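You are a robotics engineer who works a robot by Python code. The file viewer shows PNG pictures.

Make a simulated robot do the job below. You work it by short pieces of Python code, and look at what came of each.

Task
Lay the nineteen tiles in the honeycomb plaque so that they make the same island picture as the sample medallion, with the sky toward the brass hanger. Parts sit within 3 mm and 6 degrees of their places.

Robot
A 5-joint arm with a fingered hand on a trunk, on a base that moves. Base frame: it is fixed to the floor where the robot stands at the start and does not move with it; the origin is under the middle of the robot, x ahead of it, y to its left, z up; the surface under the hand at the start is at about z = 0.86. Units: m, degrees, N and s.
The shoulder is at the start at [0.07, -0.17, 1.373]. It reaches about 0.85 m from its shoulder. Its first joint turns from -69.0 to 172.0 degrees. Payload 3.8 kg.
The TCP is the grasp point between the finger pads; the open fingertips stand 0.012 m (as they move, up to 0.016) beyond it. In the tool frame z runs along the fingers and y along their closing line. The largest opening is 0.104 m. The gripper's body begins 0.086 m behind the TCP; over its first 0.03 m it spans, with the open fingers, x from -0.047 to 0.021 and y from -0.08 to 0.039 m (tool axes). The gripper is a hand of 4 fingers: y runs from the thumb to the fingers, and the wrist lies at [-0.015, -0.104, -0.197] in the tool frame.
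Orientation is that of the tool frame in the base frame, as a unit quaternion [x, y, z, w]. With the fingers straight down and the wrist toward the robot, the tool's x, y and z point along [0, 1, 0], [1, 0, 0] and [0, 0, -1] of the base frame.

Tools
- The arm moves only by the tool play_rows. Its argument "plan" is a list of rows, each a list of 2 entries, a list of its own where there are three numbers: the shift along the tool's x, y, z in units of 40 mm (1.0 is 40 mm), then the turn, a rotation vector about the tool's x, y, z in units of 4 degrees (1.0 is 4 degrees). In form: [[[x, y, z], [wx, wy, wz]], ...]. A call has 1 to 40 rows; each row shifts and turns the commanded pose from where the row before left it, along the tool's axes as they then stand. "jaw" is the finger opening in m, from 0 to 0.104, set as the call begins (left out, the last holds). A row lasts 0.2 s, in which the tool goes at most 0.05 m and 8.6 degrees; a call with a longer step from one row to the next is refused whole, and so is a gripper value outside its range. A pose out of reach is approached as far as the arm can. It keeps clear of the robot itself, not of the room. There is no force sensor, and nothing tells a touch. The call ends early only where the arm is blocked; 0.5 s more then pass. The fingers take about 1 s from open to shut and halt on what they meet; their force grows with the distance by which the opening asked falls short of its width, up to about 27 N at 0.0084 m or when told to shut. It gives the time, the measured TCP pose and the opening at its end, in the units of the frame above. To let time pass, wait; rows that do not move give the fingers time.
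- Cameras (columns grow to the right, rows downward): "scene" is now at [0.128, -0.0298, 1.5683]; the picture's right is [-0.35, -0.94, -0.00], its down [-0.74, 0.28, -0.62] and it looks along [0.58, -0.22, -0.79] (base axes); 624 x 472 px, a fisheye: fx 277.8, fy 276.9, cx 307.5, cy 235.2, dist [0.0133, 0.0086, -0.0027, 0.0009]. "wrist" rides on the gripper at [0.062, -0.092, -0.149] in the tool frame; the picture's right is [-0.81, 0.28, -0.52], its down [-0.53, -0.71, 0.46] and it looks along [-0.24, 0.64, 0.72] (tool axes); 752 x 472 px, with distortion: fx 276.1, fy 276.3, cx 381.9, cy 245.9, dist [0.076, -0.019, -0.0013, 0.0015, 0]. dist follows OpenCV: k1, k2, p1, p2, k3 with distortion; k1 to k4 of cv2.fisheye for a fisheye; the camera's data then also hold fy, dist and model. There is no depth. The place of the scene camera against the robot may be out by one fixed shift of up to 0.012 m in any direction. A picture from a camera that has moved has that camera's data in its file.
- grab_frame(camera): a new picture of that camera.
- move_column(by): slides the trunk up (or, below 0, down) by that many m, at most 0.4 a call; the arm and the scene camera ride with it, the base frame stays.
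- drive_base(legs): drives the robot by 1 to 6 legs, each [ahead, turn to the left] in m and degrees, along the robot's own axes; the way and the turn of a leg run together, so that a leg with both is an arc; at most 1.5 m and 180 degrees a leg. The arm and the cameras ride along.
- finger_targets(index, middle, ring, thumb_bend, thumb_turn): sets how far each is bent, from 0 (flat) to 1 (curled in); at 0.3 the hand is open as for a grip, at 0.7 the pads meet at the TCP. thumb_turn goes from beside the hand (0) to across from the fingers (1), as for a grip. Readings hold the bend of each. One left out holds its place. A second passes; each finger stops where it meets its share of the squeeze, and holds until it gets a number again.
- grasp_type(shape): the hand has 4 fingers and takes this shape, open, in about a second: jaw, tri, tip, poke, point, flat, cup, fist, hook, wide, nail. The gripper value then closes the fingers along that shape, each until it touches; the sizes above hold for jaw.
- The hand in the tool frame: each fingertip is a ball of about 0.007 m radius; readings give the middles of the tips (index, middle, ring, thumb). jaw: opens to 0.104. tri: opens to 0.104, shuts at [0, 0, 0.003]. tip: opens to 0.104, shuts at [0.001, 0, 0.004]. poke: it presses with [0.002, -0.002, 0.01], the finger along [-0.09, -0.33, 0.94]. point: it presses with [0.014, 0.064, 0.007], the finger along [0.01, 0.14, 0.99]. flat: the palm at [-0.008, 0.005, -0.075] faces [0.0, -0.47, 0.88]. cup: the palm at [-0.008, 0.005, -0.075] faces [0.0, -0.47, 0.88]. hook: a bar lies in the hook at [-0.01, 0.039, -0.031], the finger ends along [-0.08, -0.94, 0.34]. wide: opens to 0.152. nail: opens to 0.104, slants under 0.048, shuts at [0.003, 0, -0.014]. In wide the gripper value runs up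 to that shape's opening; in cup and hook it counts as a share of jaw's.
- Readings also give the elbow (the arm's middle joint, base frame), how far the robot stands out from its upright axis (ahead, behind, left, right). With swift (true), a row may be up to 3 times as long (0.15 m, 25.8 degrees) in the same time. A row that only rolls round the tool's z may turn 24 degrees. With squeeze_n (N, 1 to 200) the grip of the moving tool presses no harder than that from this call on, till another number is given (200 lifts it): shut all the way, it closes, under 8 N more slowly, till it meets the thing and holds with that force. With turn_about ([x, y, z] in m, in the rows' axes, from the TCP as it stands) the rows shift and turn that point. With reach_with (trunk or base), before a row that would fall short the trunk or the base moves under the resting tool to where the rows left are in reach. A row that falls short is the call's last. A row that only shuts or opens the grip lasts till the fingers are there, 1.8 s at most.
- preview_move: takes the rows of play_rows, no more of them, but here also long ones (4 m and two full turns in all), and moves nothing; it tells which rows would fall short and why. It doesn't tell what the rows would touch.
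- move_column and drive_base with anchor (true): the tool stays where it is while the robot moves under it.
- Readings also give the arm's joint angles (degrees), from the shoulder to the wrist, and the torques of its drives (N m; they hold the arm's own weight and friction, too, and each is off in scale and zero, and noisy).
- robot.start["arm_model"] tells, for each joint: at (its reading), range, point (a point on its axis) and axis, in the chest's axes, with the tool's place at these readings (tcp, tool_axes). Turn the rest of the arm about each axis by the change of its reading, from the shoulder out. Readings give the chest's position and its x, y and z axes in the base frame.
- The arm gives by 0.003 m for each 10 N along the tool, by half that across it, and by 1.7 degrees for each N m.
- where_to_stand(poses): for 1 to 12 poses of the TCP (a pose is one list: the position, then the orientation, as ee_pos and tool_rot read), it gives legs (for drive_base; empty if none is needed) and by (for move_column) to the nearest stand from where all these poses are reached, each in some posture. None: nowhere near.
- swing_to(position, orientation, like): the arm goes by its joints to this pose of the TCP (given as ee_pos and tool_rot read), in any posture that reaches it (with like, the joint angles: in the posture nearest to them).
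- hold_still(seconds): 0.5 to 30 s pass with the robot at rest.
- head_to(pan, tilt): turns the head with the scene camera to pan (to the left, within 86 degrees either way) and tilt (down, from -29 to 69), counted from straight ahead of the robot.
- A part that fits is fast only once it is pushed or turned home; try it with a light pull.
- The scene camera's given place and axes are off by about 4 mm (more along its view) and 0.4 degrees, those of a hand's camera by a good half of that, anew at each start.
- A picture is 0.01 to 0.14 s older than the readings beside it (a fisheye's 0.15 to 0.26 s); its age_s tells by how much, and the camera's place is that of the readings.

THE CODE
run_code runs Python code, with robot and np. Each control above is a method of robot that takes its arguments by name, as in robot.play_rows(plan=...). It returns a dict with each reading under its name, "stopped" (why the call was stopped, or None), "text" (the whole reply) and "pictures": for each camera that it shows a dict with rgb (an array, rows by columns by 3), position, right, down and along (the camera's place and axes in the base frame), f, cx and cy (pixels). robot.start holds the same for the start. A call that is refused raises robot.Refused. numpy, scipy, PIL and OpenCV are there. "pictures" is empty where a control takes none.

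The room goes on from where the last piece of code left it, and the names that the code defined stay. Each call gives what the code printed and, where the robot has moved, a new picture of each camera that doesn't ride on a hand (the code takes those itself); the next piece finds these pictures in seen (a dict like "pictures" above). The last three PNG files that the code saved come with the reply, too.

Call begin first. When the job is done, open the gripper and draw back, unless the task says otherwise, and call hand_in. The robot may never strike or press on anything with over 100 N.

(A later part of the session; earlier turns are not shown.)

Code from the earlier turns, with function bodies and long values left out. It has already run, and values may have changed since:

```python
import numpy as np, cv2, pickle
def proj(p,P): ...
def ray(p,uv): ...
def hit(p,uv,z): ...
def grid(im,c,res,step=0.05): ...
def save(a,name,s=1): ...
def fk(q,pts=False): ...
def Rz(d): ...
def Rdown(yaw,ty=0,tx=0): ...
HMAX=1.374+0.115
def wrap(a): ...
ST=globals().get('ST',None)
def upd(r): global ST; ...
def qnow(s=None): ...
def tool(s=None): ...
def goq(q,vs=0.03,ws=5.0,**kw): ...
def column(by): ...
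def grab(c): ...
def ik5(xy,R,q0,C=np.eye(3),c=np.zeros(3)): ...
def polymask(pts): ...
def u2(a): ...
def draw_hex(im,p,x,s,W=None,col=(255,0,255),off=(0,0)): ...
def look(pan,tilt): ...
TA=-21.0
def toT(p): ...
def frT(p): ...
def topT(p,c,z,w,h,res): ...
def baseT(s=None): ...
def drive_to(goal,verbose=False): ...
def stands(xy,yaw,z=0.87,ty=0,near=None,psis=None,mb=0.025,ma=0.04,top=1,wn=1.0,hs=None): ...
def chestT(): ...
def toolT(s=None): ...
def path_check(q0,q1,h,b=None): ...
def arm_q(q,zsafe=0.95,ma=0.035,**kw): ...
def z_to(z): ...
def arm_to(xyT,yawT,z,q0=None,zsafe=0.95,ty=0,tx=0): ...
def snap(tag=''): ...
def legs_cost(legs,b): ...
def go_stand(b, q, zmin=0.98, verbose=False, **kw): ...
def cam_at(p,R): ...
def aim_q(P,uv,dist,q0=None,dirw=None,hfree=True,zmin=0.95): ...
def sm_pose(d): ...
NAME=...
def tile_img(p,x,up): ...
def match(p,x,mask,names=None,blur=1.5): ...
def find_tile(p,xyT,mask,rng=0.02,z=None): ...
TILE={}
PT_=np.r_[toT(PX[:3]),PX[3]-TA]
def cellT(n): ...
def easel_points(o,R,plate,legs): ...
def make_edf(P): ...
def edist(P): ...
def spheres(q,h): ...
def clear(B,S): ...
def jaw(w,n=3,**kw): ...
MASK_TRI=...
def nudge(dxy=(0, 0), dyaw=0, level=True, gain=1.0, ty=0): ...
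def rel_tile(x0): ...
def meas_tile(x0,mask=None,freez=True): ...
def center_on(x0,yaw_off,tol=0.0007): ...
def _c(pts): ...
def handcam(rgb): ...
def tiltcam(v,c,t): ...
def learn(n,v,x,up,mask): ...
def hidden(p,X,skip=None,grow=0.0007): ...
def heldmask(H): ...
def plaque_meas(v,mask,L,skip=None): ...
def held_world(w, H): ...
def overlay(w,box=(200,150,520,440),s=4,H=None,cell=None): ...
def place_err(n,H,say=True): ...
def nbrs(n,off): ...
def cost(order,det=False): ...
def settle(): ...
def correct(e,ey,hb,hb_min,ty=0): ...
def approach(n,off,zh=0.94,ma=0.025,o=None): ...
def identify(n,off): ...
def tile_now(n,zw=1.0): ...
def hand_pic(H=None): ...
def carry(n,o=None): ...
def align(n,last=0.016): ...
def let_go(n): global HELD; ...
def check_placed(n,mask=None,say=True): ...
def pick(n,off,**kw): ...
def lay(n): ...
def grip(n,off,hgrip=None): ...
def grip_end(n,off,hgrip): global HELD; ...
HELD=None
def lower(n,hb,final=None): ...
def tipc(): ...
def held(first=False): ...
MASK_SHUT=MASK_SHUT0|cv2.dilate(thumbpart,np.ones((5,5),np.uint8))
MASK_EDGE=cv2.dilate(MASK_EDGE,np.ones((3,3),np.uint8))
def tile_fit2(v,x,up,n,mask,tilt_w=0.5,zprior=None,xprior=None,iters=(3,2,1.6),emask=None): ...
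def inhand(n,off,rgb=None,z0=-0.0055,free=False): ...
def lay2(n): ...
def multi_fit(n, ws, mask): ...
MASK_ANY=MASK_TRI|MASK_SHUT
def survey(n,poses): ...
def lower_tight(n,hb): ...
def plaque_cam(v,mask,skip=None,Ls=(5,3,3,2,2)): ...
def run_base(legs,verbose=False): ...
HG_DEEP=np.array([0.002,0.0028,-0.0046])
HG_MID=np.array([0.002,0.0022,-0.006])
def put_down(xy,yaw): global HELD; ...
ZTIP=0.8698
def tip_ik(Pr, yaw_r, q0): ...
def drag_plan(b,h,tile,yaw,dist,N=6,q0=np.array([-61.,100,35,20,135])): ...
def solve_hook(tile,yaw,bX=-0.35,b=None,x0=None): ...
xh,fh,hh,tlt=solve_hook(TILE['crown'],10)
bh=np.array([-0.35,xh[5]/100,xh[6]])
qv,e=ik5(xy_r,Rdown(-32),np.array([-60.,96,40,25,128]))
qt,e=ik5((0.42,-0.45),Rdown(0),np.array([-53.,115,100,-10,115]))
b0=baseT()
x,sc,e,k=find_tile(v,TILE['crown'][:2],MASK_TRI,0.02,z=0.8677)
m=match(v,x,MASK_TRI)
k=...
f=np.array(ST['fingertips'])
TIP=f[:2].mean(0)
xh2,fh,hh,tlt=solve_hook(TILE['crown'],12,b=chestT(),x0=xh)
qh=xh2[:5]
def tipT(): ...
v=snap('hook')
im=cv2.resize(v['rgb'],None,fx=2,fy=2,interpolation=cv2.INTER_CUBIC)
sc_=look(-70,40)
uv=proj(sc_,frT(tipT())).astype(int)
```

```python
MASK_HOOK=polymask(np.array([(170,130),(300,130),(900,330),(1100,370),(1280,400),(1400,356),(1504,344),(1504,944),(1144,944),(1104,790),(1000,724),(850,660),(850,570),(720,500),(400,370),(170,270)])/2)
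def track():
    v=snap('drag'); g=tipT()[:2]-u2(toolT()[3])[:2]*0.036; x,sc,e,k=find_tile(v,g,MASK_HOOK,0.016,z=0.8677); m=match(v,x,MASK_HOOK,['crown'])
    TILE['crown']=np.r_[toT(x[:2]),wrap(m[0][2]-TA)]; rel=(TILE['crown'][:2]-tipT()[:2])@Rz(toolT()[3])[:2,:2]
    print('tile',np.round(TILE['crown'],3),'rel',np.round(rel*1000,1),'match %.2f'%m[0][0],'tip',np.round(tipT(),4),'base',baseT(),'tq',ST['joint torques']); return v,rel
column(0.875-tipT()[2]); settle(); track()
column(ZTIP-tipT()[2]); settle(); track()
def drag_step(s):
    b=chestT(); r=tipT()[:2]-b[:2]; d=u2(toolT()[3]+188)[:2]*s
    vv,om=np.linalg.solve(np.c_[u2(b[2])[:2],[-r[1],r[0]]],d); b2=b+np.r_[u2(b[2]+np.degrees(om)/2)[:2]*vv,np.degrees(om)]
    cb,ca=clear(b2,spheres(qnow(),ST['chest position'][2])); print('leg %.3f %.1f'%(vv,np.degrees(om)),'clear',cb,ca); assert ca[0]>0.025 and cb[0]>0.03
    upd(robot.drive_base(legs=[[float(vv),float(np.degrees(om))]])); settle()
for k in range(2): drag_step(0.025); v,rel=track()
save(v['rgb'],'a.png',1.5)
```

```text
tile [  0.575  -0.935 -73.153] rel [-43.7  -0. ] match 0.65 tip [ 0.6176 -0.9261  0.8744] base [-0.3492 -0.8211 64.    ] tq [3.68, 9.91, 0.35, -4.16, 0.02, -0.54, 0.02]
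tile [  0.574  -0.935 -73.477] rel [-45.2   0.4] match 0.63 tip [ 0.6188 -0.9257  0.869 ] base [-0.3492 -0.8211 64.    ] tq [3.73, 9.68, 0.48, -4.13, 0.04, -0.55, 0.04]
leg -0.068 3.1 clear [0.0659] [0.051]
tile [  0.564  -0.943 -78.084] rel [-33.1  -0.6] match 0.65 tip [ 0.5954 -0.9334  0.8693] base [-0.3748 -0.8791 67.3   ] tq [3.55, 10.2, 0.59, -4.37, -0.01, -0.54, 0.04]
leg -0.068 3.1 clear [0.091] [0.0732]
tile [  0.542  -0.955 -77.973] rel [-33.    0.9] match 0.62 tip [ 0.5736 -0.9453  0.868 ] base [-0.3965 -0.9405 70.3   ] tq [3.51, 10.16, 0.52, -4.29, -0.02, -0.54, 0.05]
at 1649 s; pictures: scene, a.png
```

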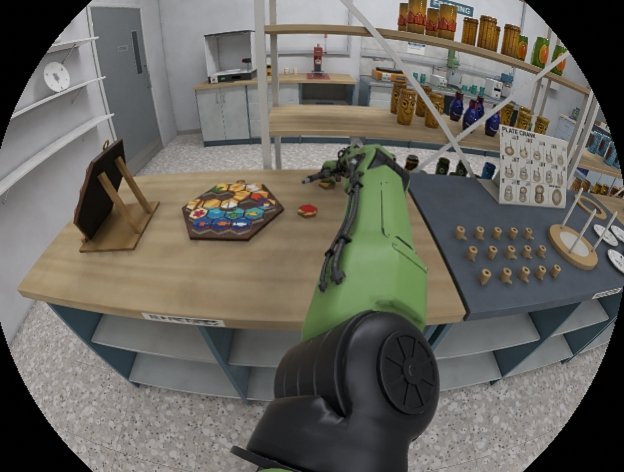

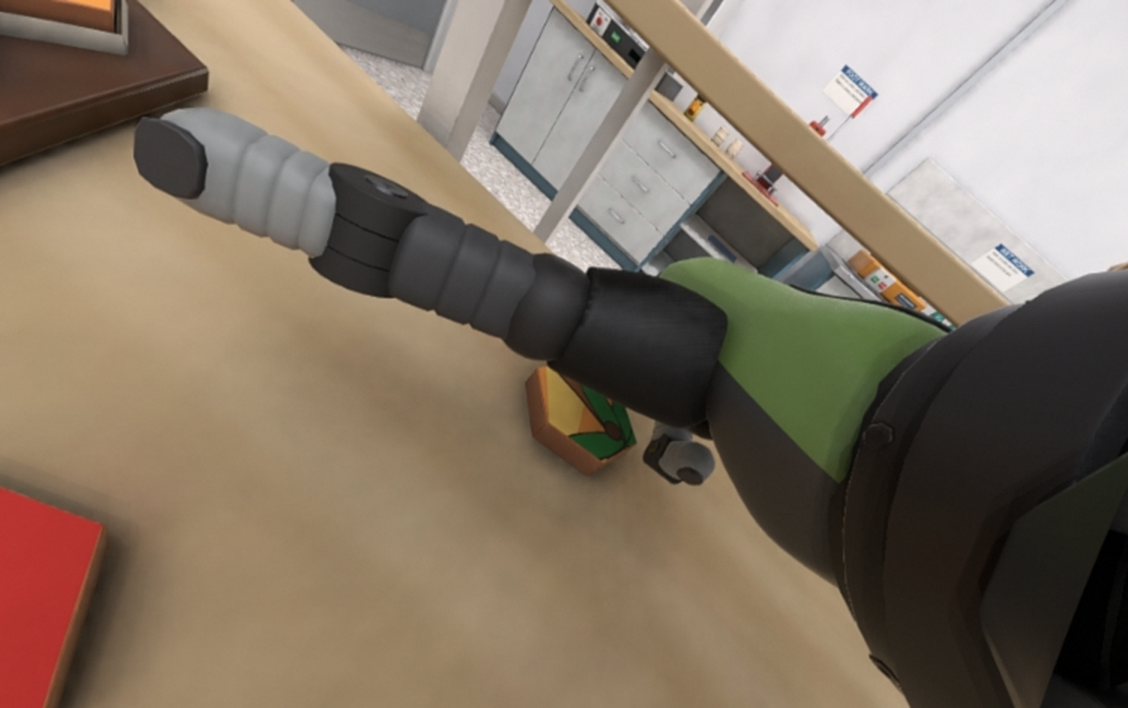

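```python
for k in range(5):
    if TILE['crown'][0]<0.468: break
    if tipT()[2]<0.8682: column(0.001)
    drag_step(0.025); v,rel=track()
    assert abs(rel[1])<0.008
column(0.08); settle()
upd(robot.grasp_type(shape='tri')); upd(robot.hold_still(seconds=4)); jaw(0.076,3); print(ST['bend'],ST['fingertips'])
for off in (90,150): print(off,[(np.round(o[1],3),o[3],round(o[4],1),round(o[5],1),round(o[6],3)) for o in stands(TILE['crown'][:2],TILE['crown'][2]+off,wn=0.1,ma=0.035,top=2)])
```

```text
leg -0.068 3.1 clear [0.111] [0.0928]
tile [  0.521  -0.966 -74.996] rel [-33.7  -1.9] match 0.62 tip [ 0.5517 -0.9516  0.8702] base [-0.4242 -1.0058 73.5   ] tq [3.12, 10.21, 0.42, -4.15, 0.0, -0.61, 0.07]
leg -0.068 3.1 clear [0.1266] [0.1113]
tile [  0.5    -0.98  -70.997] rel [-33.7  -1. ] match 0.60 tip [ 0.5307 -0.9654  0.8698] base [-0.4432 -1.0699 77.3   ] tq [3.83, 9.88, 0.65, -4.36, 0.02, -0.52, 0.04]
leg -0.068 3.1 clear [0.1418] [0.08]
tile [  0.484  -0.996 -63.366] rel [-31.9  -5.2] match 0.57 tip [ 0.5093 -0.9768  0.8702] base [-0.4515 -1.1347 80.2   ] tq [3.57, 10.2, 0.63, -4.26, -0.01, -0.56, 0.0]
leg -0.068 3.1 clear [0.1502] [0.0444]
tile [  0.465  -1.015 -56.267] rel [-30.9  -5.6] match 0.64 tip [ 0.4889 -0.9946  0.8696] base [-0.4609 -1.2019 83.    ] tq [3.74, 9.95, 0.53, -4.36, -0.01, -0.53, 0.03]
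[0.41, 0.41, 0.95, 0.42, 0.99] [[0.0096, 0.0443, 0.004], [-0.009, 0.0451, 0.004], [-0.0247, -0.0063, -0.0553], [-0.0001, -0.0465, 0.003]]
90 [(array([-0.368, -1.066, 73.733]), np.float64(-40.0), np.float64(6.0), np.float64(3.4), np.float64(0.08)), (array([-0.367, -1.046, 68.733]), np.float64(-35.0), np.float64(6.8), np.float64(3.4), np.float64(0.078))]
150 []
at 1665 s; pictures: scene
```

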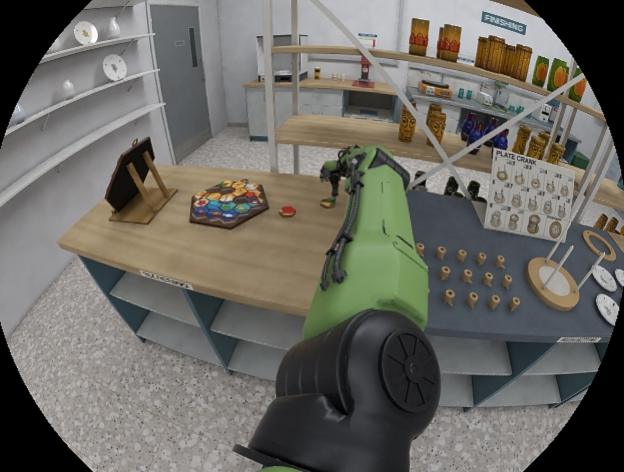

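```python
pick('crown',90); save(hand_pic(),'a.png'); lay('crown')
```

```text
stand [-0.368 -1.066 73.733] psi -40.0 room 6.0 clear 0.080
Traceback (most recent call last):
  File "code88", line 2, in <module>
    pick('crown',90); save(hand_pic(),'a.png'); lay('crown')
    ~~~~^^^^^^^^^^^^
RuntimeError: no way to stand
at 1666 s; pictures: scene
```

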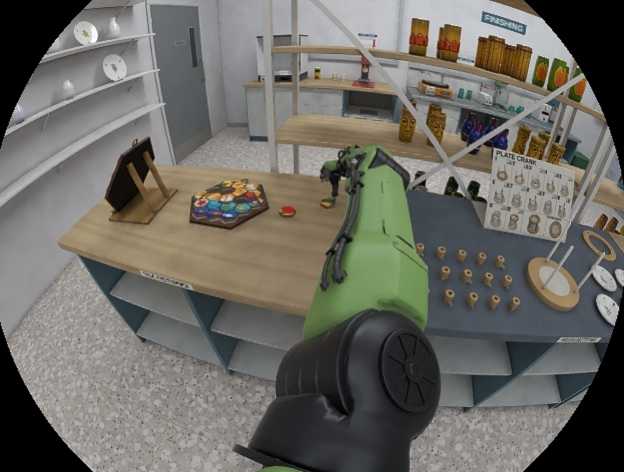

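```python
sc_=seen['scene']
for nm,uv in dict(board_bl=(486,228),board_br=(562,244),ring=(530,285),stamp1=(420,256),stamp2=(449,305),edge=(428,320)).items(): print(nm,toT(hit(sc_,uv,0.86)))
d=ray(sc_,np.array([492.,148])); o_=sc_['position']; 
for X in (0.55,0.6,0.65): dT=Rz(-TA)@d; oT_=toT(o_); print(oT_+dT*(X-oT_[0])/dT[0])
save(grid(topT(sc_,(0.35,-1.4),0.86,1200,800,0.0012),(0.35,-1.4),0.0012,0.1),'a.png')
```

```text
board_bl [ 0.4749 -1.6213  0.86  ]
board_br [ 0.4645 -2.0089  0.86  ]
ring [ 0.2039 -1.7166  0.86  ]
stamp1 [ 0.2645 -1.3343  0.86  ]
stamp2 [ 0.0901 -1.4056  0.86  ]
edge [ 0.0345 -1.3428  0.86  ]
[ 0.55   -1.5666  1.1427]
[ 0.6    -1.5904  1.1277]
[ 0.65   -1.6141  1.1127]
at 1666 s; pictures: a.png
```

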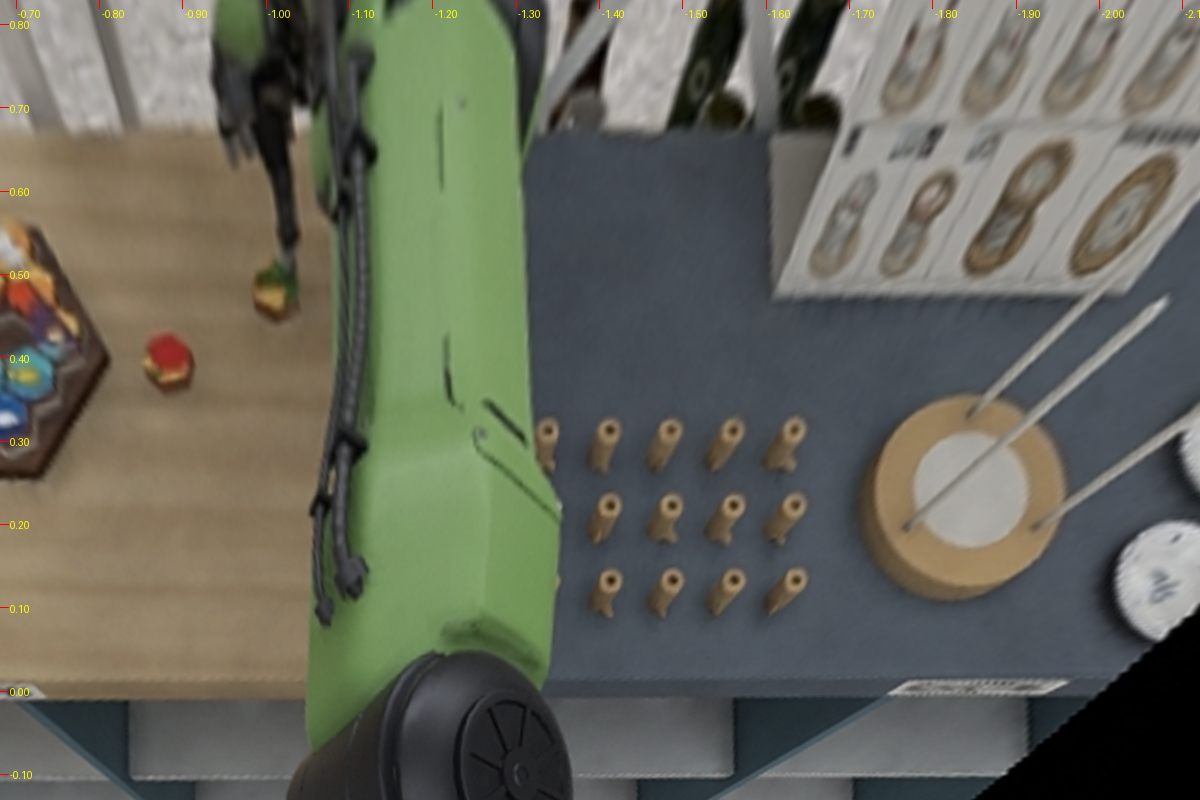

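```python
BOX=np.array([[[0.665,-5,0],[1.15,-0.68,2.4]],[[0.05,-5,0],[0.67,-1.28,0.93]],[[0.05,-5,0],[0.67,-1.54,1.35]],[[-5,0.97,0],[5,3,3]],[[-5,-5,0],[-1.75,5,3]]])
pick('crown',90); save(hand_pic(),'a.png')
o=stands(cellT('crown'),PT_[3]+90,0.885,wn=0.15,ma=0.035)[0]; print(o)
```

```text
stand [-0.368 -1.066 73.733] psi -40.0 room 6.0 clear 0.122
seen [ 0.4651 -1.0157  0.8677] 11.4 0.29 37 [(0.27, 'crown', -56.6), (2.12, 'palm', 183.4), (2.16, 'bird1', 3.4)]
  pick err [-0.1  0. ] yaw -0.1 z tile 0.8678 [   0.26   46.      0.15 1883.  ]
  at grip [ 1.2  3.2 -5.9] z 0.8728 tq -0.3
  at grip [ 1.2  4.4 -5.1] z 0.8721 tq -0.38
  in hand [ 2.7  3.5 -4.6] 0.3 [   0.29   36.      0.16 1497.  ] | free [ 2.5  3.6 -4.4] [0.3 0.1] open 0.0476 tipc -0.2
(np.float64(1.9314692342850406), array([-0.3352, -0.7034, 74.8446]), array([-52.8431,  97.    ,  36.    ,  63.0427,  85.0185]), np.float64(15.0), np.float64(7.030773997696006), np.float64(5.005537478833072), np.float64(0.1284435213292841))
at 1693 s; pictures: scene, a.png
```

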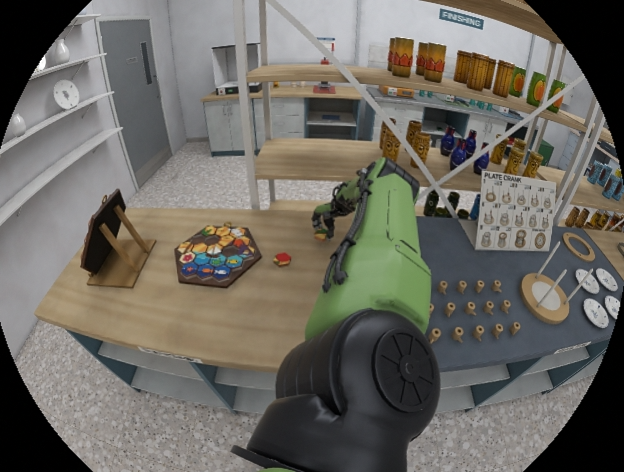

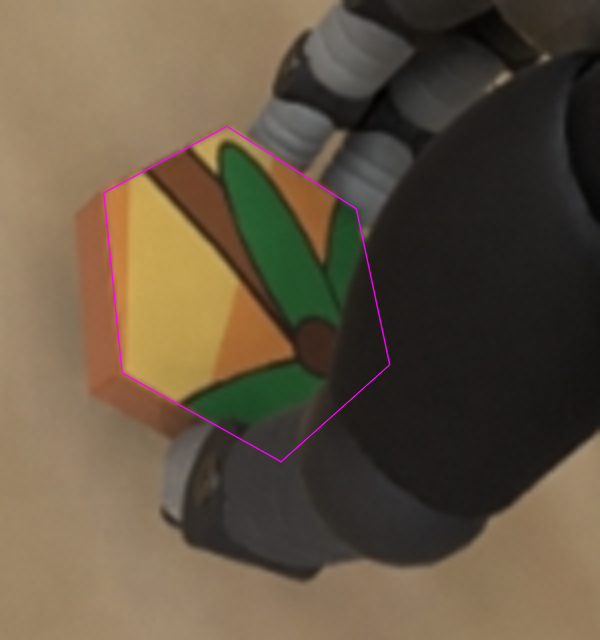

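```python
lay('crown')
```

```text
stand [-0.335 -0.703 74.845] psi 15.0 room 7.0 clear 0.128
  in hand [ 2.6  3.5 -4.8] -0.0 [   0.39   33.      0.17 1504.  ] | free [ 2.   3.8 -4. ] [-0.4  0.2] open 0.0473 tipc -0.0
  err [ 2.4 -3. ] yaw 0.0 bottom 53.1 tilt [-0.4 -0. ] z 0.9388 cam [ 0.5 -0.4  0.   0.1  0.  -0.1] (0.35, 29, 44, 301) tq 0.07
  err [-0.3  0.4] yaw 0.1 bottom 62.6 tilt [-0.4 -0. ] z 0.9480 cam [ 1.  -0.1 -1.3  0.1  0.1 -0.1] (0.34, 34, 45, 311) tq -0.01
  err [-0.2  0.7] yaw -0.0 bottom 17.0 tilt [-0.3 -0. ] z 0.9028 cam [ 0.6  0.3 -1.9  0.1  0.  -0.1] (0.37, 23, 45, 310) tq 0.1
  err [0.  0.6] yaw -0.0 bottom 15.6 tilt [-0.3 -0.1] z 0.9010 cam [ 0.3 -0.  -1.4  0.1 -0.  -0.1] (0.38, 23, 45, 311) tq 0.09
  err [-0.3 -0.2] yaw 0.0 bottom 16.1 tilt [-0.4 -0.1] z 0.9022 cam [ 1.   0.3 -0.8 -0.   0.1 -0.1] (0.37, 23, 45, 306) tq 0.1
  err [ 0.1 -0.5] yaw -0.0 bottom 8.8 tilt [-0.3 -0.1] z 0.8945 cam [ 0.9  0.6 -1.3  0.  -0.  -0.2] (0.38, 21, 44, 303) tq 0.09
  err [-0.3 -0.4] yaw -0.0 bottom 4.7 tilt [-0.4 -0.1] z 0.8905 cam [ 1.6  0.2 -1.1  0.   0.1 -0.2] (0.38, 19, 43, 295) tq 0.09
crown free: off [-1.6 -0.7  2.9] turn 0.5 tilt [-0.6  0.1] [   0.4    44.      0.18 1798.  ] | flat: off [-0.3  0.3] turn 0.7 [   0.53   46.      0.18 1803.  ] cam [ 1.1  0.6 -1.5  0.   0.1 -0. ] (0.34, 27, 56, 302)
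at 1722 s; pictures: scene, lay_crown.png
```

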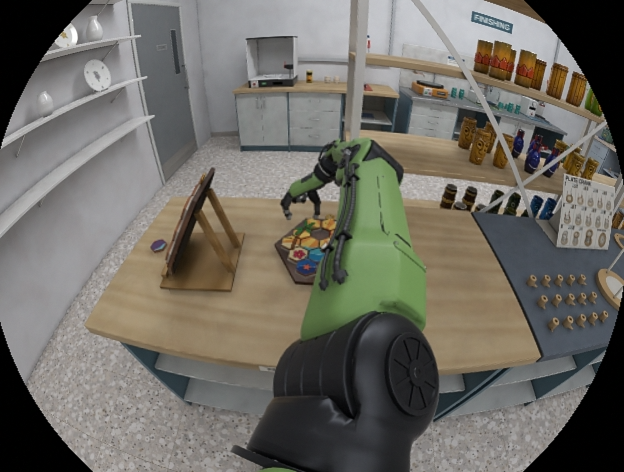

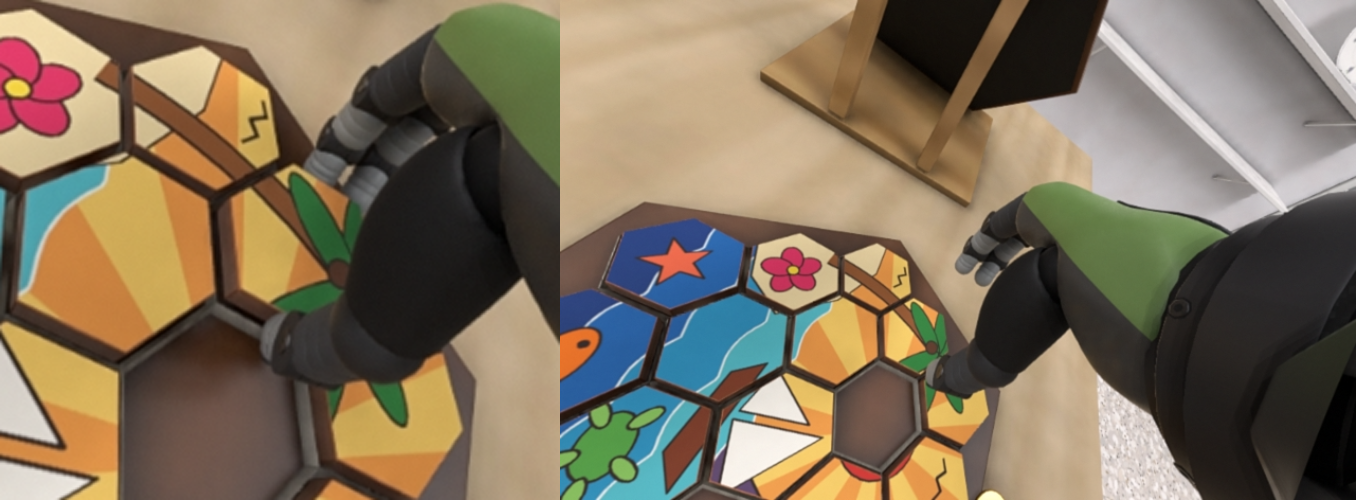

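```python
HGRIP=HG_MID; ZGRIP=0.8738
pick('red',30); save(hand_pic(),'a.png')
HGRIP=HG_DEEP; ZGRIP=0.8724
carry('red'); e,ey,hb,w=align('red',0.016); save(overlay(w,(220,170,500,420),4,HELD['H'],NAME['red']),'b.png')
```

```text
stand [-0.371 -0.992 74.416] psi 5.0 room 15.2 clear 0.227
seen [ 0.3768 -0.889   0.8677] 11.8 0.31 42 [(0.27, 'red', 49.2), (1.62, 'lava', 169.2), (1.68, 'red', 109.2)]
  pick err [ 0.5 -1.3] yaw -0.3 z tile 0.8678 [   0.26   43.      0.12 1821.  ]
  pick err [-0.7 -1.2] yaw -0.3 z tile 0.8673 [   0.3    43.      0.12 1839.  ]
  pick err [0.6 0.1] yaw -0.3 z tile 0.8674 [   0.25   43.      0.12 1856.  ]
  at grip [ 3.9  2.  -7.4] z 0.8749 tq 0.09
  at grip [ 3.7  1.  -6. ] z 0.8737 tq 0.11
  in hand [ 1.9  2.1 -6.3] -2.0 [   0.4    34.      0.12 1490.  ] | free [ 2.2  2.  -7. ] [ 1.6 -0.5] open 0.0478 tipc -0.8
stand [-0.381 -0.629 69.845] psi -40.0 room 6.7 clear 0.159
  in hand [ 1.6  1.9 -7.3] -1.4 [   0.42   34.      0.13 1517.  ] | free [ 1.8  1.8 -7.7] [-0.2 -0.2] open 0.0445 tipc -0.8
  err [-2.4 -3. ] yaw 1.4 bottom 52.0 tilt [-0.4  0.1] z 0.9404 cam [ 0.4  0.2 -1.1  0.1  0.1  0. ] (0.34, 19, 56, 305) tq -0.38
  err [-0.  -0.1] yaw -0.1 bottom 50.9 tilt [-0.3  0. ] z 0.9395 cam [ 0.7  0.5 -0.2  0.1 -0.1 -0.1] (0.33, 16, 56, 323) tq -0.34
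  err [ 0.6 -0.1] yaw -0.1 bottom 17.1 tilt [-0.4  0.1] z 0.9049 cam [-0.2  0.1 -0.7  0.2 -0.1  0. ] (0.37, 16, 52, 334) tq -0.35
at 1772 s; pictures: scene, a.png, b.png
```

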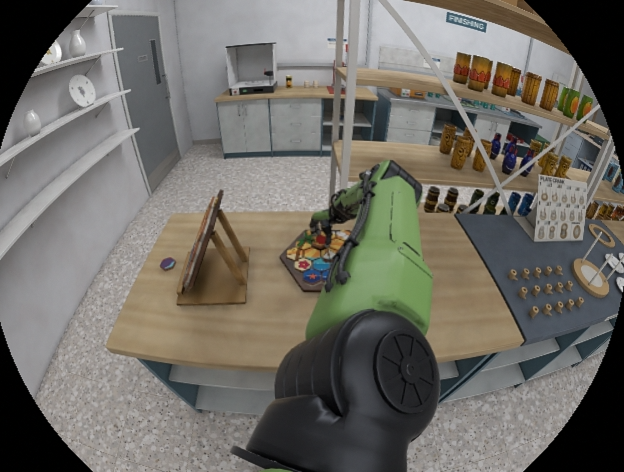

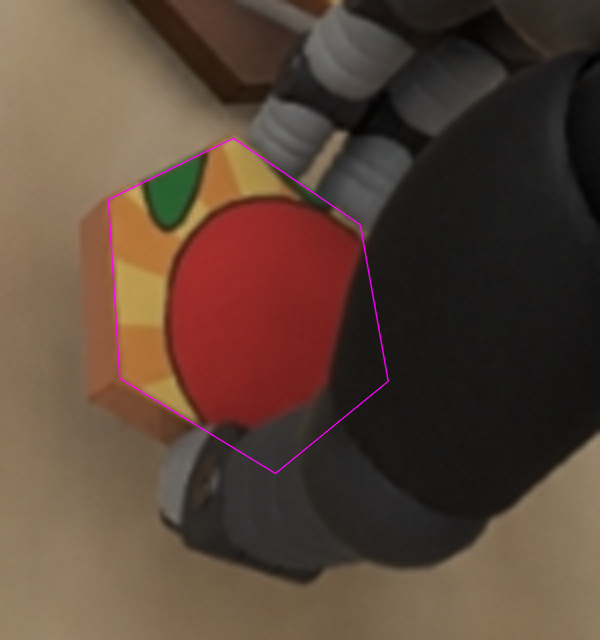

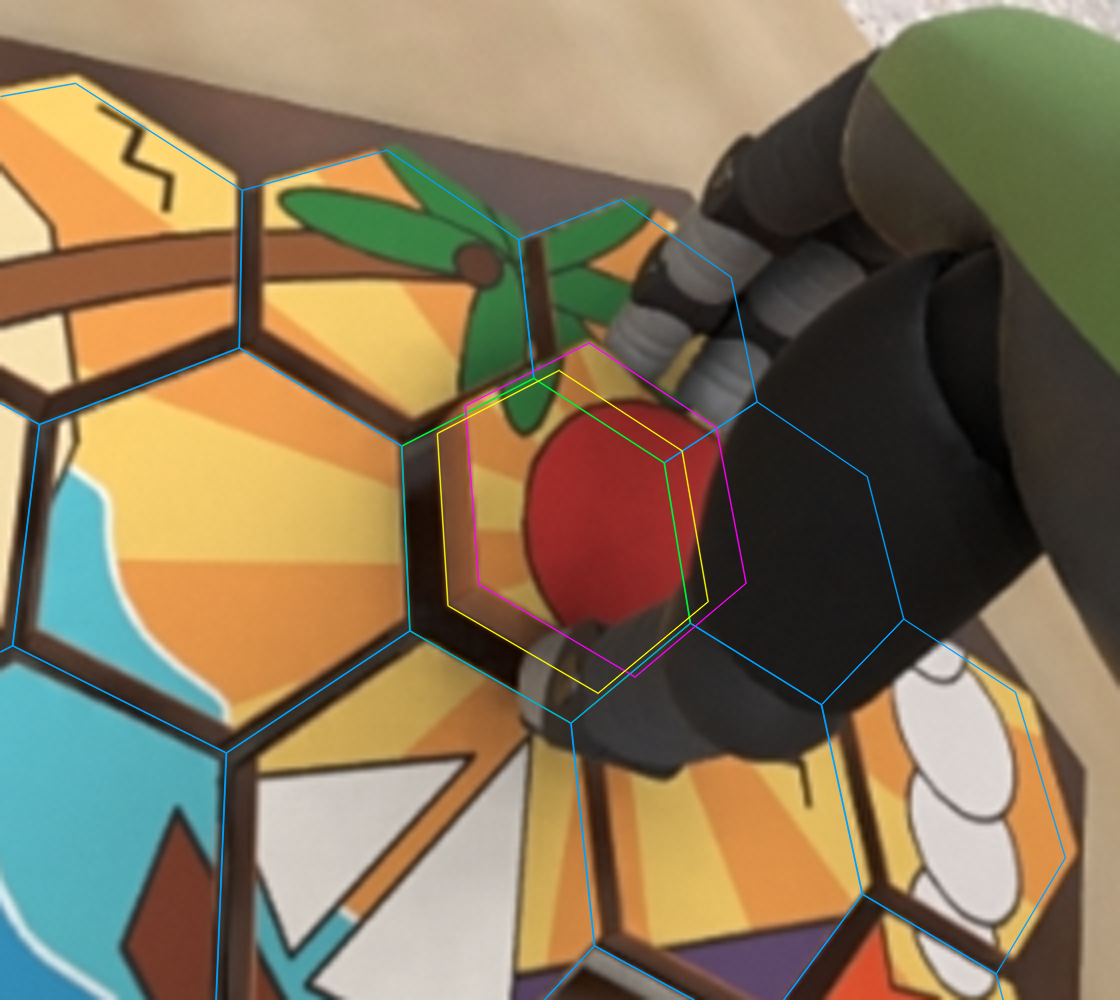

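```python
HELD['z']=-0.007; H=held(); e,ey,hb,w=place_err('red',H)
w1=lower_tight('red',hb); w=let_go('red')
save(np.hstack([cv2.resize(w1['rgb'][170:420,220:500],None,fx=3,fy=3,interpolation=cv2.INTER_CUBIC),cv2.resize(w['rgb'][170:420,200:480],None,fx=3,fy=3,interpolation=cv2.INTER_CUBIC)]),'a.png')
```

```text
in hand [ 1.7  2.  -7.2] -1.5 [   0.35   34.      0.14 1514.  ] | free [ 1.4  2.1 -6.8] [ 0.3 -0. ] open 0.045 tipc -1.0
  err [ 0.5 -0.2] yaw -0.0 bottom 17.2 tilt [-0.4 -0.1] z 0.9049 cam [-0.2  0.1 -0.7  0.2 -0.1  0. ] (0.37, 16, 52, 334) tq -0.35
  err [0.  0.1] yaw -0.0 bottom 11.8 tilt [-0.4 -0.1] z 0.9004 cam [ 1.1 -0.1 -0.3  0.2 -0.1 -0.1] (0.39, 16, 49, 335) tq -0.31
  err [ 0.2 -0.4] yaw 0.0 bottom 10.0 tilt [-0.4 -0.1] z 0.8981 cam [ 0.1 -0.7 -0.2  0.2 -0.   0.1] (0.39, 16, 48, 326) tq -0.11
red free: off [-2.5  0.5  3.8] turn -0.2 tilt [0.5 1.4] [   0.45   46.      0.15 1772.  ] | flat: off [-0.7  0. ] turn -0.1 [   0.51   44.      0.15 1781.  ] cam [ 1.1  0.1 -1.4  0.1 -0.1  0.1] (0.34, 15, 58, 361)
at 1779 s; pictures: scene, a.png
```

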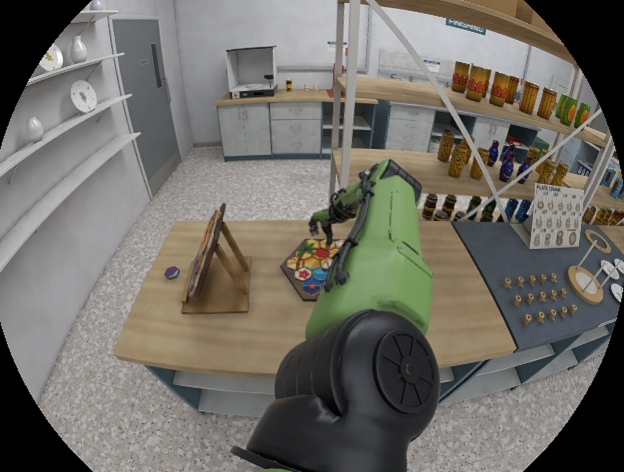

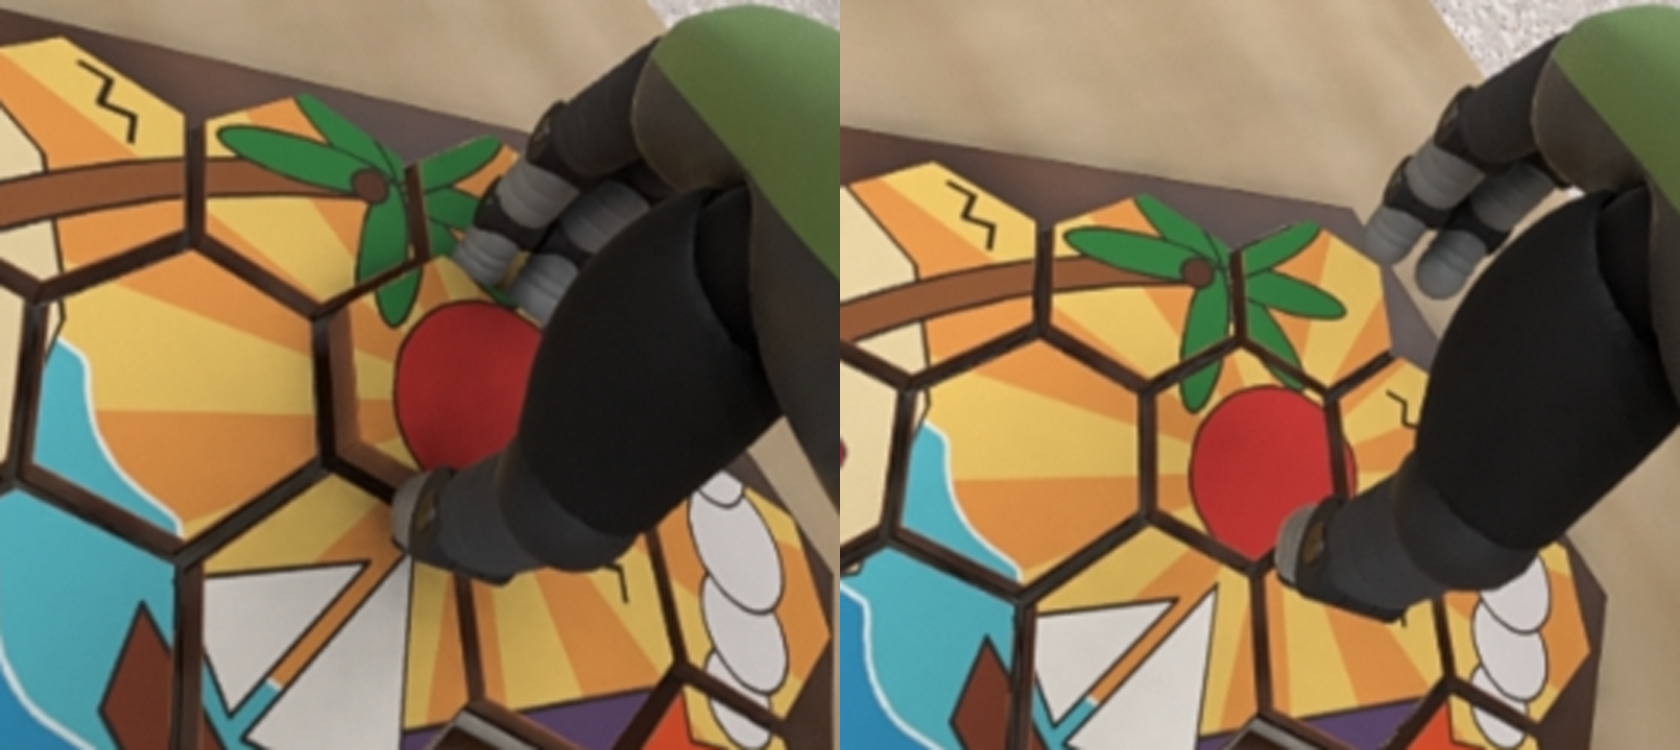

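```python
pick('purple',-30); save(hand_pic(),'a.png')
put_down((0.14,-0.78),30)
```

```text
stand [-0.402 -0.086 58.582] psi -30.0 room 8.3 clear 0.045
!! out of reach, approached as far as the arm can: row 5 (row 5: the arm can't take that pose from this posture; short by 0.009 m and 1.0 degrees)
seen [ 0.3432 -0.1003  0.8677] 11.9 0.28 41 [(0.25, 'purple', 57.6), (1.38, 'purple', 117.6), (1.4, 'purple', -2.4)]
  pick err [ 0.4 -1.6] yaw 0.1 z tile 0.8678 [   0.4    41.      0.09 1801.  ]
  pick err [-1.  -0.1] yaw 0.3 z tile 0.8672 [   0.42   42.      0.1  1836.  ]
  at grip [ 3.2  2.  -4.6] z 0.8719 tq -0.3
  in hand [ 2.2 -3.1 -5.7] -5.6 [   0.76   13.      0.26 1201.  ] | free [ 10.4  -6.8 -19.3] [-0.7 -9.6] open 0.0476 tipc -0.4
Traceback (most recent call last):
  File "code94", line 2, in <module>
    pick('purple',-30); save(hand_pic(),'a.png')
    ~~~~^^^^^^^^^^^^^^
RuntimeError: tile not flat in hand
at 1817 s; pictures: scene, a.png
```

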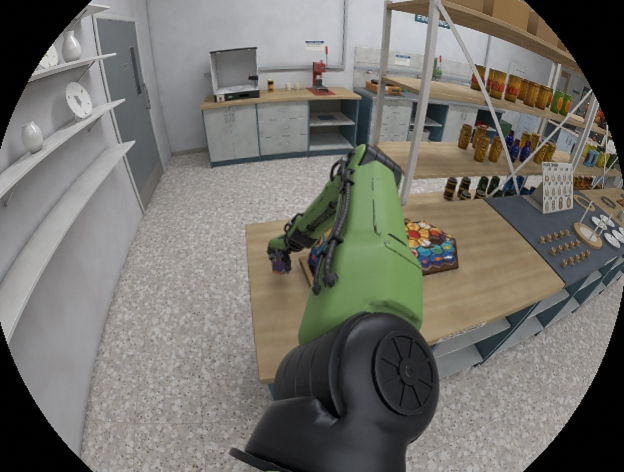

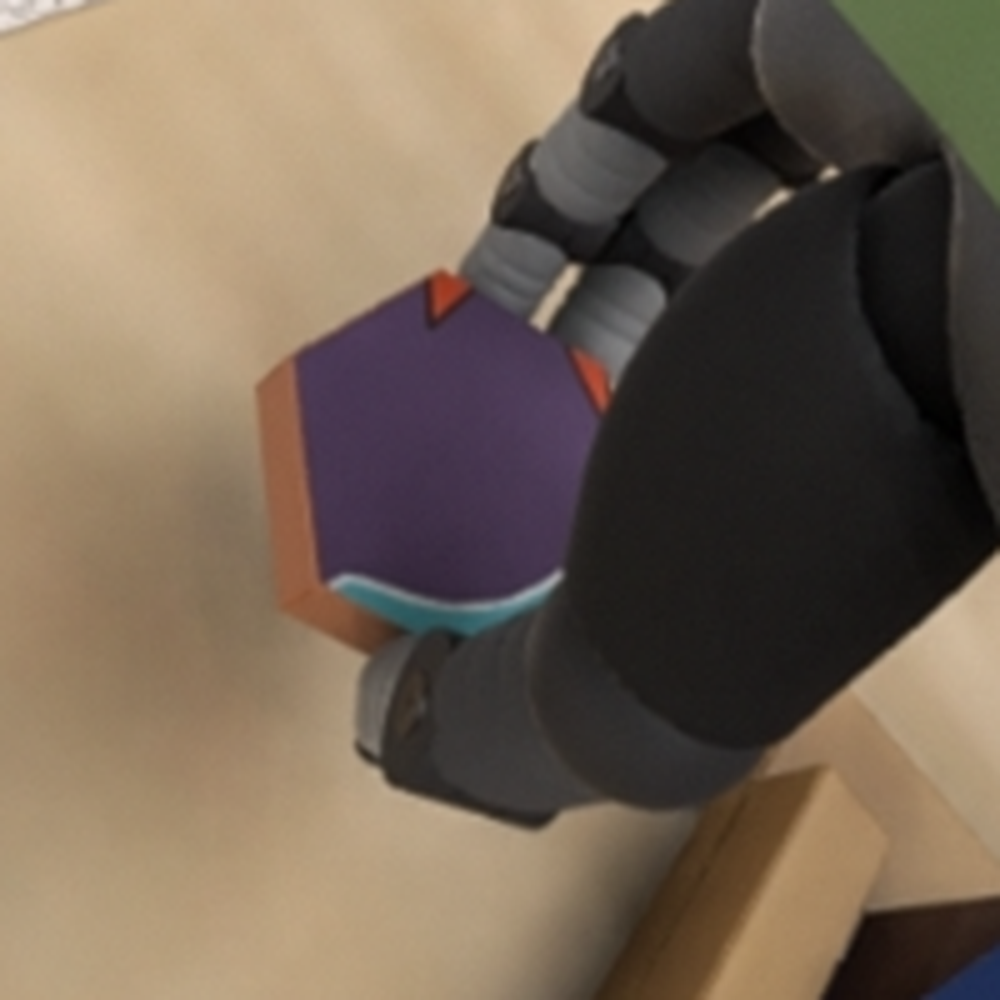

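```python
src25=r'''
def inhand(n,off,rgb=None,z0=-0.0055,free=False):
    v=handcam(grab('wrist')['rgb'] if rgb is None else rgb); X=tipc()+0.0027; C=[]
    for Y in (-0.003,-0.0005,0.002,0.004):
        H=tile_fit2(v,(X,Y,z0),-off-0.5,n,MASK_SHUT,tilt_w=1.5,zprior=(z0,1.0),xprior=(X,2.0),iters=(3,2,2,1.6),emask=MASK_EDGE)
        C.append((H[3][0]+3*H[3][2]-0.02*H[3][1],H))
    H=min(C,key=lambda c:c[0])[1]
    return H,tile_fit2(v,H[0],H[1],n,MASK_SHUT,tilt_w=0.3,iters=(2,1.6),emask=MASK_EDGE)
'''
open('h25.py','w').write(src25); exec(src25)
held(); save(hand_pic(),'a.png')
put_down((0.14,-0.78),30)
```

```text
in hand [ 2.2  1.3 -4.8] 1.3 [   0.32   34.      0.09 1398.  ] | free [ 1.9  1.5 -4.4] [1.2 0. ] open 0.0476 tipc -0.4
stand [-0.392 -0.411 30.   ] 0.0
  in hand [ 2.6 -0.7 -5.1] 1.9 [   0.35   31.      0.09 1321.  ] | free [ 2.6 -0.7 -5.4] [2.  0.9] open 0.0456 tipc -0.1
down 0.8749 0.8727720168475687 -0.03
seen [ 0.1393 -0.7817  0.8677] 9.7 0.32 34 [(0.28, 'purple', 61.3), (1.4, 'purple', 121.3), (1.41, 'purple', 1.3)]
at 1848 s; pictures: scene, a.png
```

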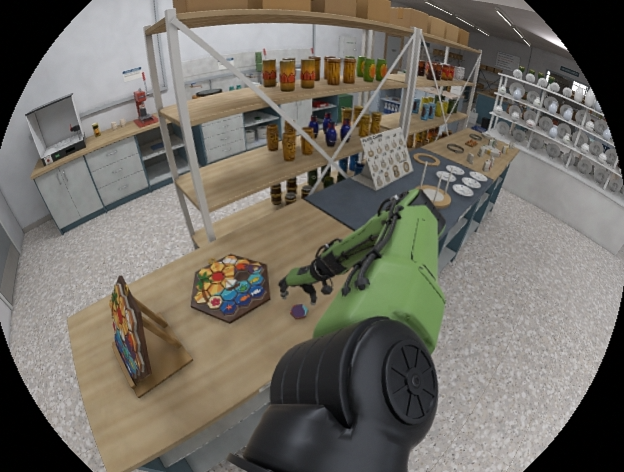

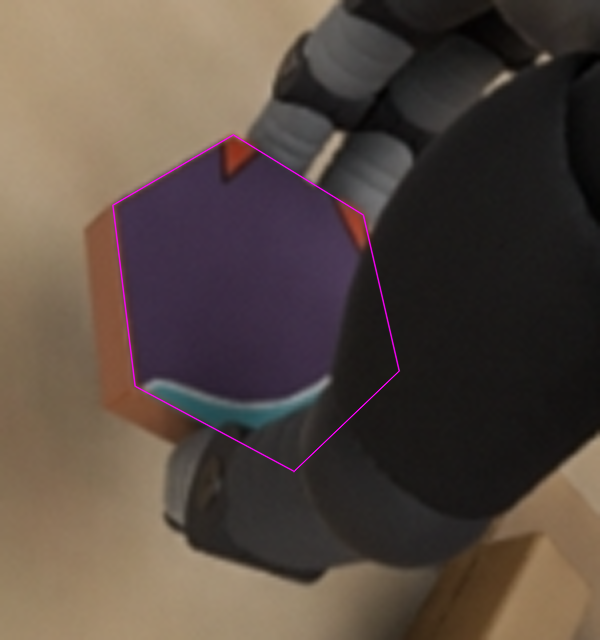

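```python
HGRIP=np.array([0.002,0.0022,-0.0057]); ZGRIP=0.8735
pick('purple',30); save(hand_pic(),'a.png')
carry('purple'); e,ey,hb,w=align('purple',0.016); save(overlay(w,(220,170,500,420),4,HELD['H'],NAME['purple']),'b.png')
```

```text
stand [-0.393 -0.61  36.317] psi 55.0 room 7.0 clear 0.305
seen [ 0.138  -0.779   0.8677] 11.3 0.29 42 [(0.32, 'purple', 61.1), (1.32, 'purple', 1.1), (1.4, 'purple', 121.1)]
  pick err [-0.8 -3. ] yaw -0.2 z tile 0.8678 [   0.1    44.      0.08 1843.  ]
  pick err [-0.1  0. ] yaw -0.3 z tile 0.8672 [   0.15   43.      0.08 1862.  ]
  at grip [ 1.4  2.  -4.3] z 0.8718 tq 0.41
  at grip [ 0.4  3.1 -4.5] z 0.8723 tq 0.4
  at grip [ 0.7  3.3 -6.6] z 0.8743 tq 0.44
  in hand [ 1.5  2.2 -7. ] -0.5 [   0.22   34.      0.08 1518.  ] | free [ 1.7  2.1 -7.3] [ 0.  -0.4] open 0.0462 tipc -1.2
stand [-0.39  -0.692 64.845] psi -35.0 room 9.4 clear 0.200
  in hand [ 1.8  1.8 -7.2] -0.3 [   0.22   34.      0.09 1503.  ] | free [ 1.8  1.8 -7.1] [-0.2 -0.3] open 0.0466 tipc -0.7
  err [-0.7 -0.4] yaw 0.6 bottom 50.3 tilt [-0.4 -0.2] z 0.9398 cam [ 0.5  2.7  0.5  0.4 -0.1  0.2] (0.39, 27, 84, 545) tq -0.33
  err [-0. -0.] yaw 0.1 bottom 50.2 tilt [-0.3 -0.3] z 0.9407 cam [-1.2  1.8  0.1  0.3  0.   0.1] (0.38, 28, 86, 553) tq -0.32
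  err [-0.2 -0.6] yaw 0.1 bottom 17.6 tilt [-0.3 -0.2] z 0.9071 cam [-0.1  0.2  0.3  0.3  0.1  0.1] (0.41, 28, 72, 552) tq -0.31
  err [-0.2  0.7] yaw 0.0 bottom 17.8 tilt [-0.3 -0.2] z 0.9076 cam [-0.  -0.3  0.6  0.4  0.1  0.1] (0.41, 28, 71, 565) tq -0.31
  err [-0.  -0.4] yaw 0.1 bottom 17.4 tilt [-0.3 -0.2] z 0.9069 cam [0.9 0.4 0.7 0.3 0.  0.2] (0.41, 28, 72, 555) tq -0.3
at 1898 s; pictures: scene, a.png, b.png
```

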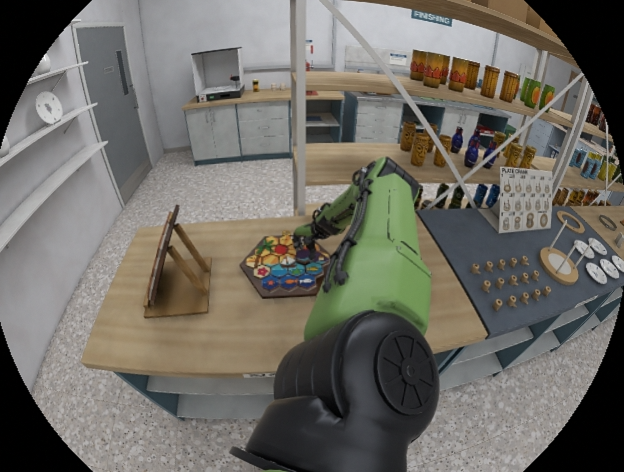

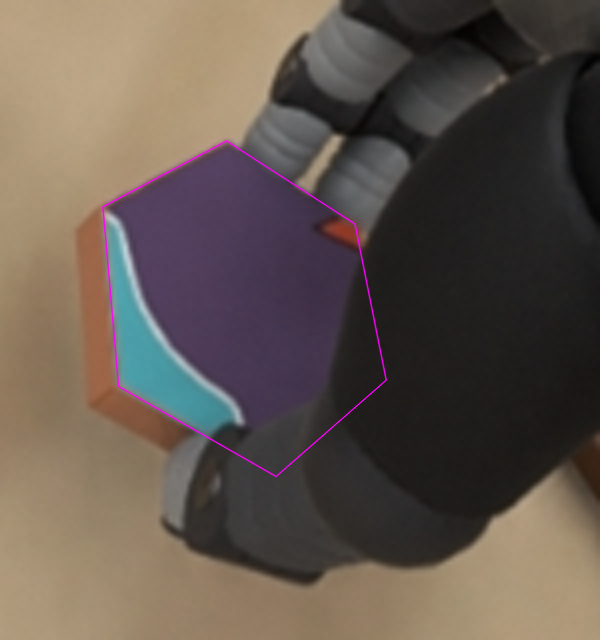

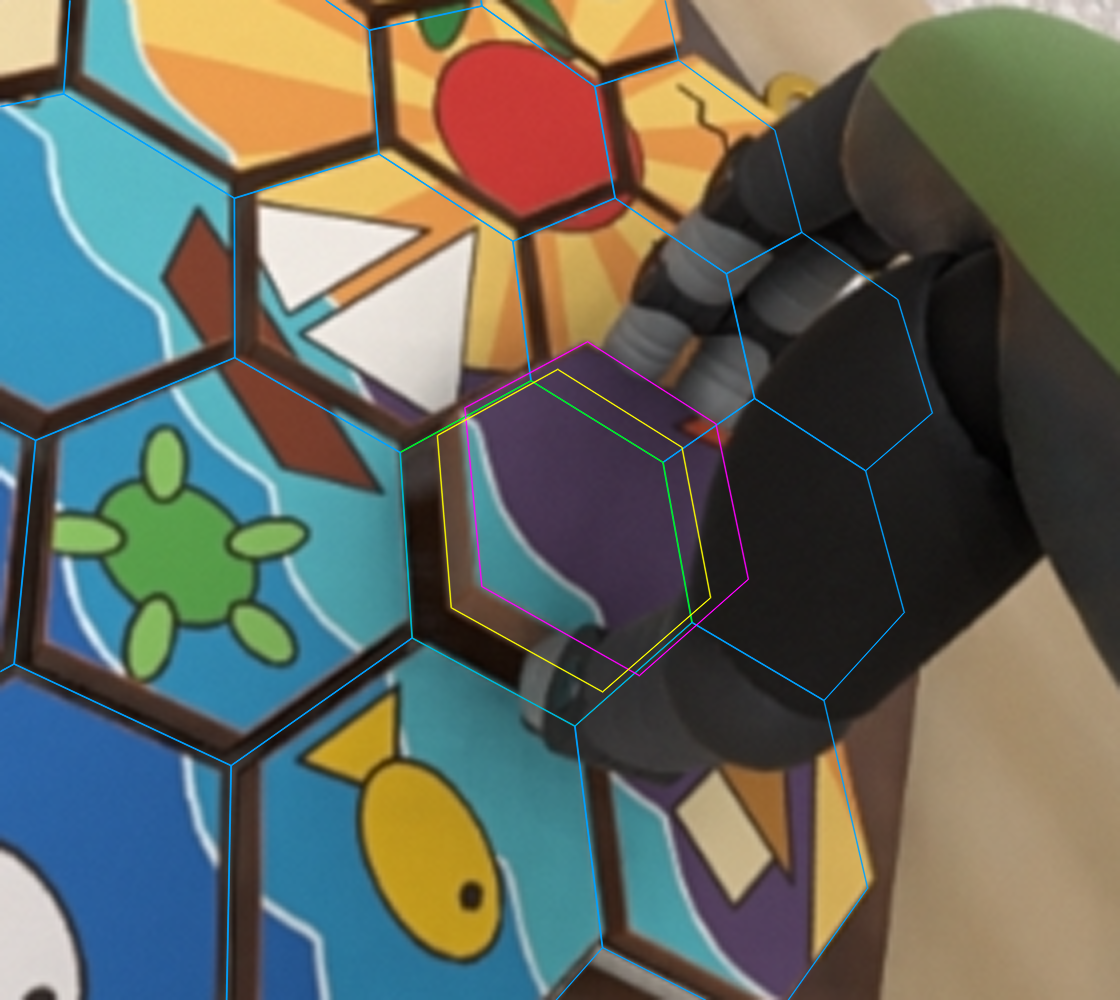

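```python
w1=lower_tight('purple',hb); w=let_go('purple')
WS=[w]
def view_from(xy,yw,z):
    try: arm_to(xy,yw,z,zsafe=0.935)
    except RuntimeError as ex: print(xy,yw,ex); return
    w,d,q=plaque_cam(snap('survey'),MASK_ANY); WS.append(w); print('view',np.round(toT(w['position']),3),np.round(d,1),q)
for xy,yw,z in [((0.44,-0.80),25,0.96),((0.45,-0.76),28,0.95),((0.38,-0.80),30,0.99),((0.33,-0.78),45,0.95),((0.42,-0.72),45,0.96),((0.40,-0.68),85,0.97),((0.30,-0.70),25,0.95)]: view_from(xy,yw,z)
ims=[w['rgb'] for w in WS[1:]]+[WS[0]['rgb']]*8
for k in range(2): save(np.vstack([np.hstack(ims[4*k:4*k+2]),np.hstack(ims[4*k+2:4*k+4])]),'ab'[k]+'.png')
```

```text
err [-0.2 -0.1] yaw 0.1 bottom 11.7 tilt [-0.3 -0.1] z 0.9015 cam [-0.1  0.3 -0.6  0.2  0.   0.1] (0.42, 28, 70, 559) tq -0.29
  err [ 0.1 -0.9] yaw 0.1 bottom 9.0 tilt [-0.4 -0.1] z 0.8983 cam [ 0.8 -0.3 -0.2  0.3  0.1  0.1] (0.43, 28, 71, 553) tq -0.28
  err [-0.1  0.8] yaw 0.0 bottom 10.9 tilt [-0.3 -0.2] z 0.8997 cam [-0.4 -0.8 -0.5  0.3  0.1  0.1] (0.41, 28, 69, 566) tq -0.3
  err [ 0.1 -0.3] yaw 0.1 bottom 10.4 tilt [-0.3 -0.2] z 0.8999 cam [ 0.8  0.4 -0.2  0.3  0.   0. ] (0.42, 28, 70, 559) tq -0.31
  err [ 0.  -0.3] yaw 0.1 bottom 10.4 tilt [-0.3 -0.1] z 0.9000 cam [ 0.7  0.5 -0.3  0.3  0.  -0. ] (0.42, 28, 70, 559) tq -0.29
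  err [-0.  -0.1] yaw 0.1 bottom 8.9 tilt [-0.4 -0.1] z 0.8984 cam [-0.4  1.  -0.2  0.3 -0.   0.1] (0.42, 28, 69, 556) tq -0.24
purple free: off [-1.3  1.   2.2] turn -0.2 tilt [0.6 0.6] [   0.16   49.      0.1  1787.  ] | flat: off [-0.3  0.7] turn -0.2 [   0.28   49.      0.09 1793.  ] cam [ 1.   2.2 -0.5  0.4  0.1  0.2] (0.36, 30, 91, 592)
view [ 0.327 -0.787  1.107] [-1.7 -0.6  0.   0.1  0.2  0.1] (0.35, 24, 67, 608)
view [ 0.338 -0.749  1.097] [-1.1  0.4 -0.2  0.1  0.1  0.1] (0.36, 11, 70, 598)
view [ 0.268 -0.796  1.136] [ 0.1  1.6  1.2  0.4 -0.1  0.1] (0.33, 54, 100, 721)
view [ 0.221 -0.804  1.098] [ 0.2 -0.3  0.8  0.1  0.1  0. ] (0.28, 48, 43, 594)
view [ 0.311 -0.747  1.107] [0.4 0.2 1.3 0.2 0.  0.1] (0.33, 24, 62, 682)
view [ 0.332 -0.773  1.117] [-0.7  1.2 -0.1  0.   0.3 -0. ] (0.37, 32, 88, 542)
view [ 0.191 -0.688  1.097] [-0.1  2.3  0.8  0.3  0.   0.1] (0.32, 42, 69, 459)
at 1937 s; pictures: scene, a.png, b.png
```

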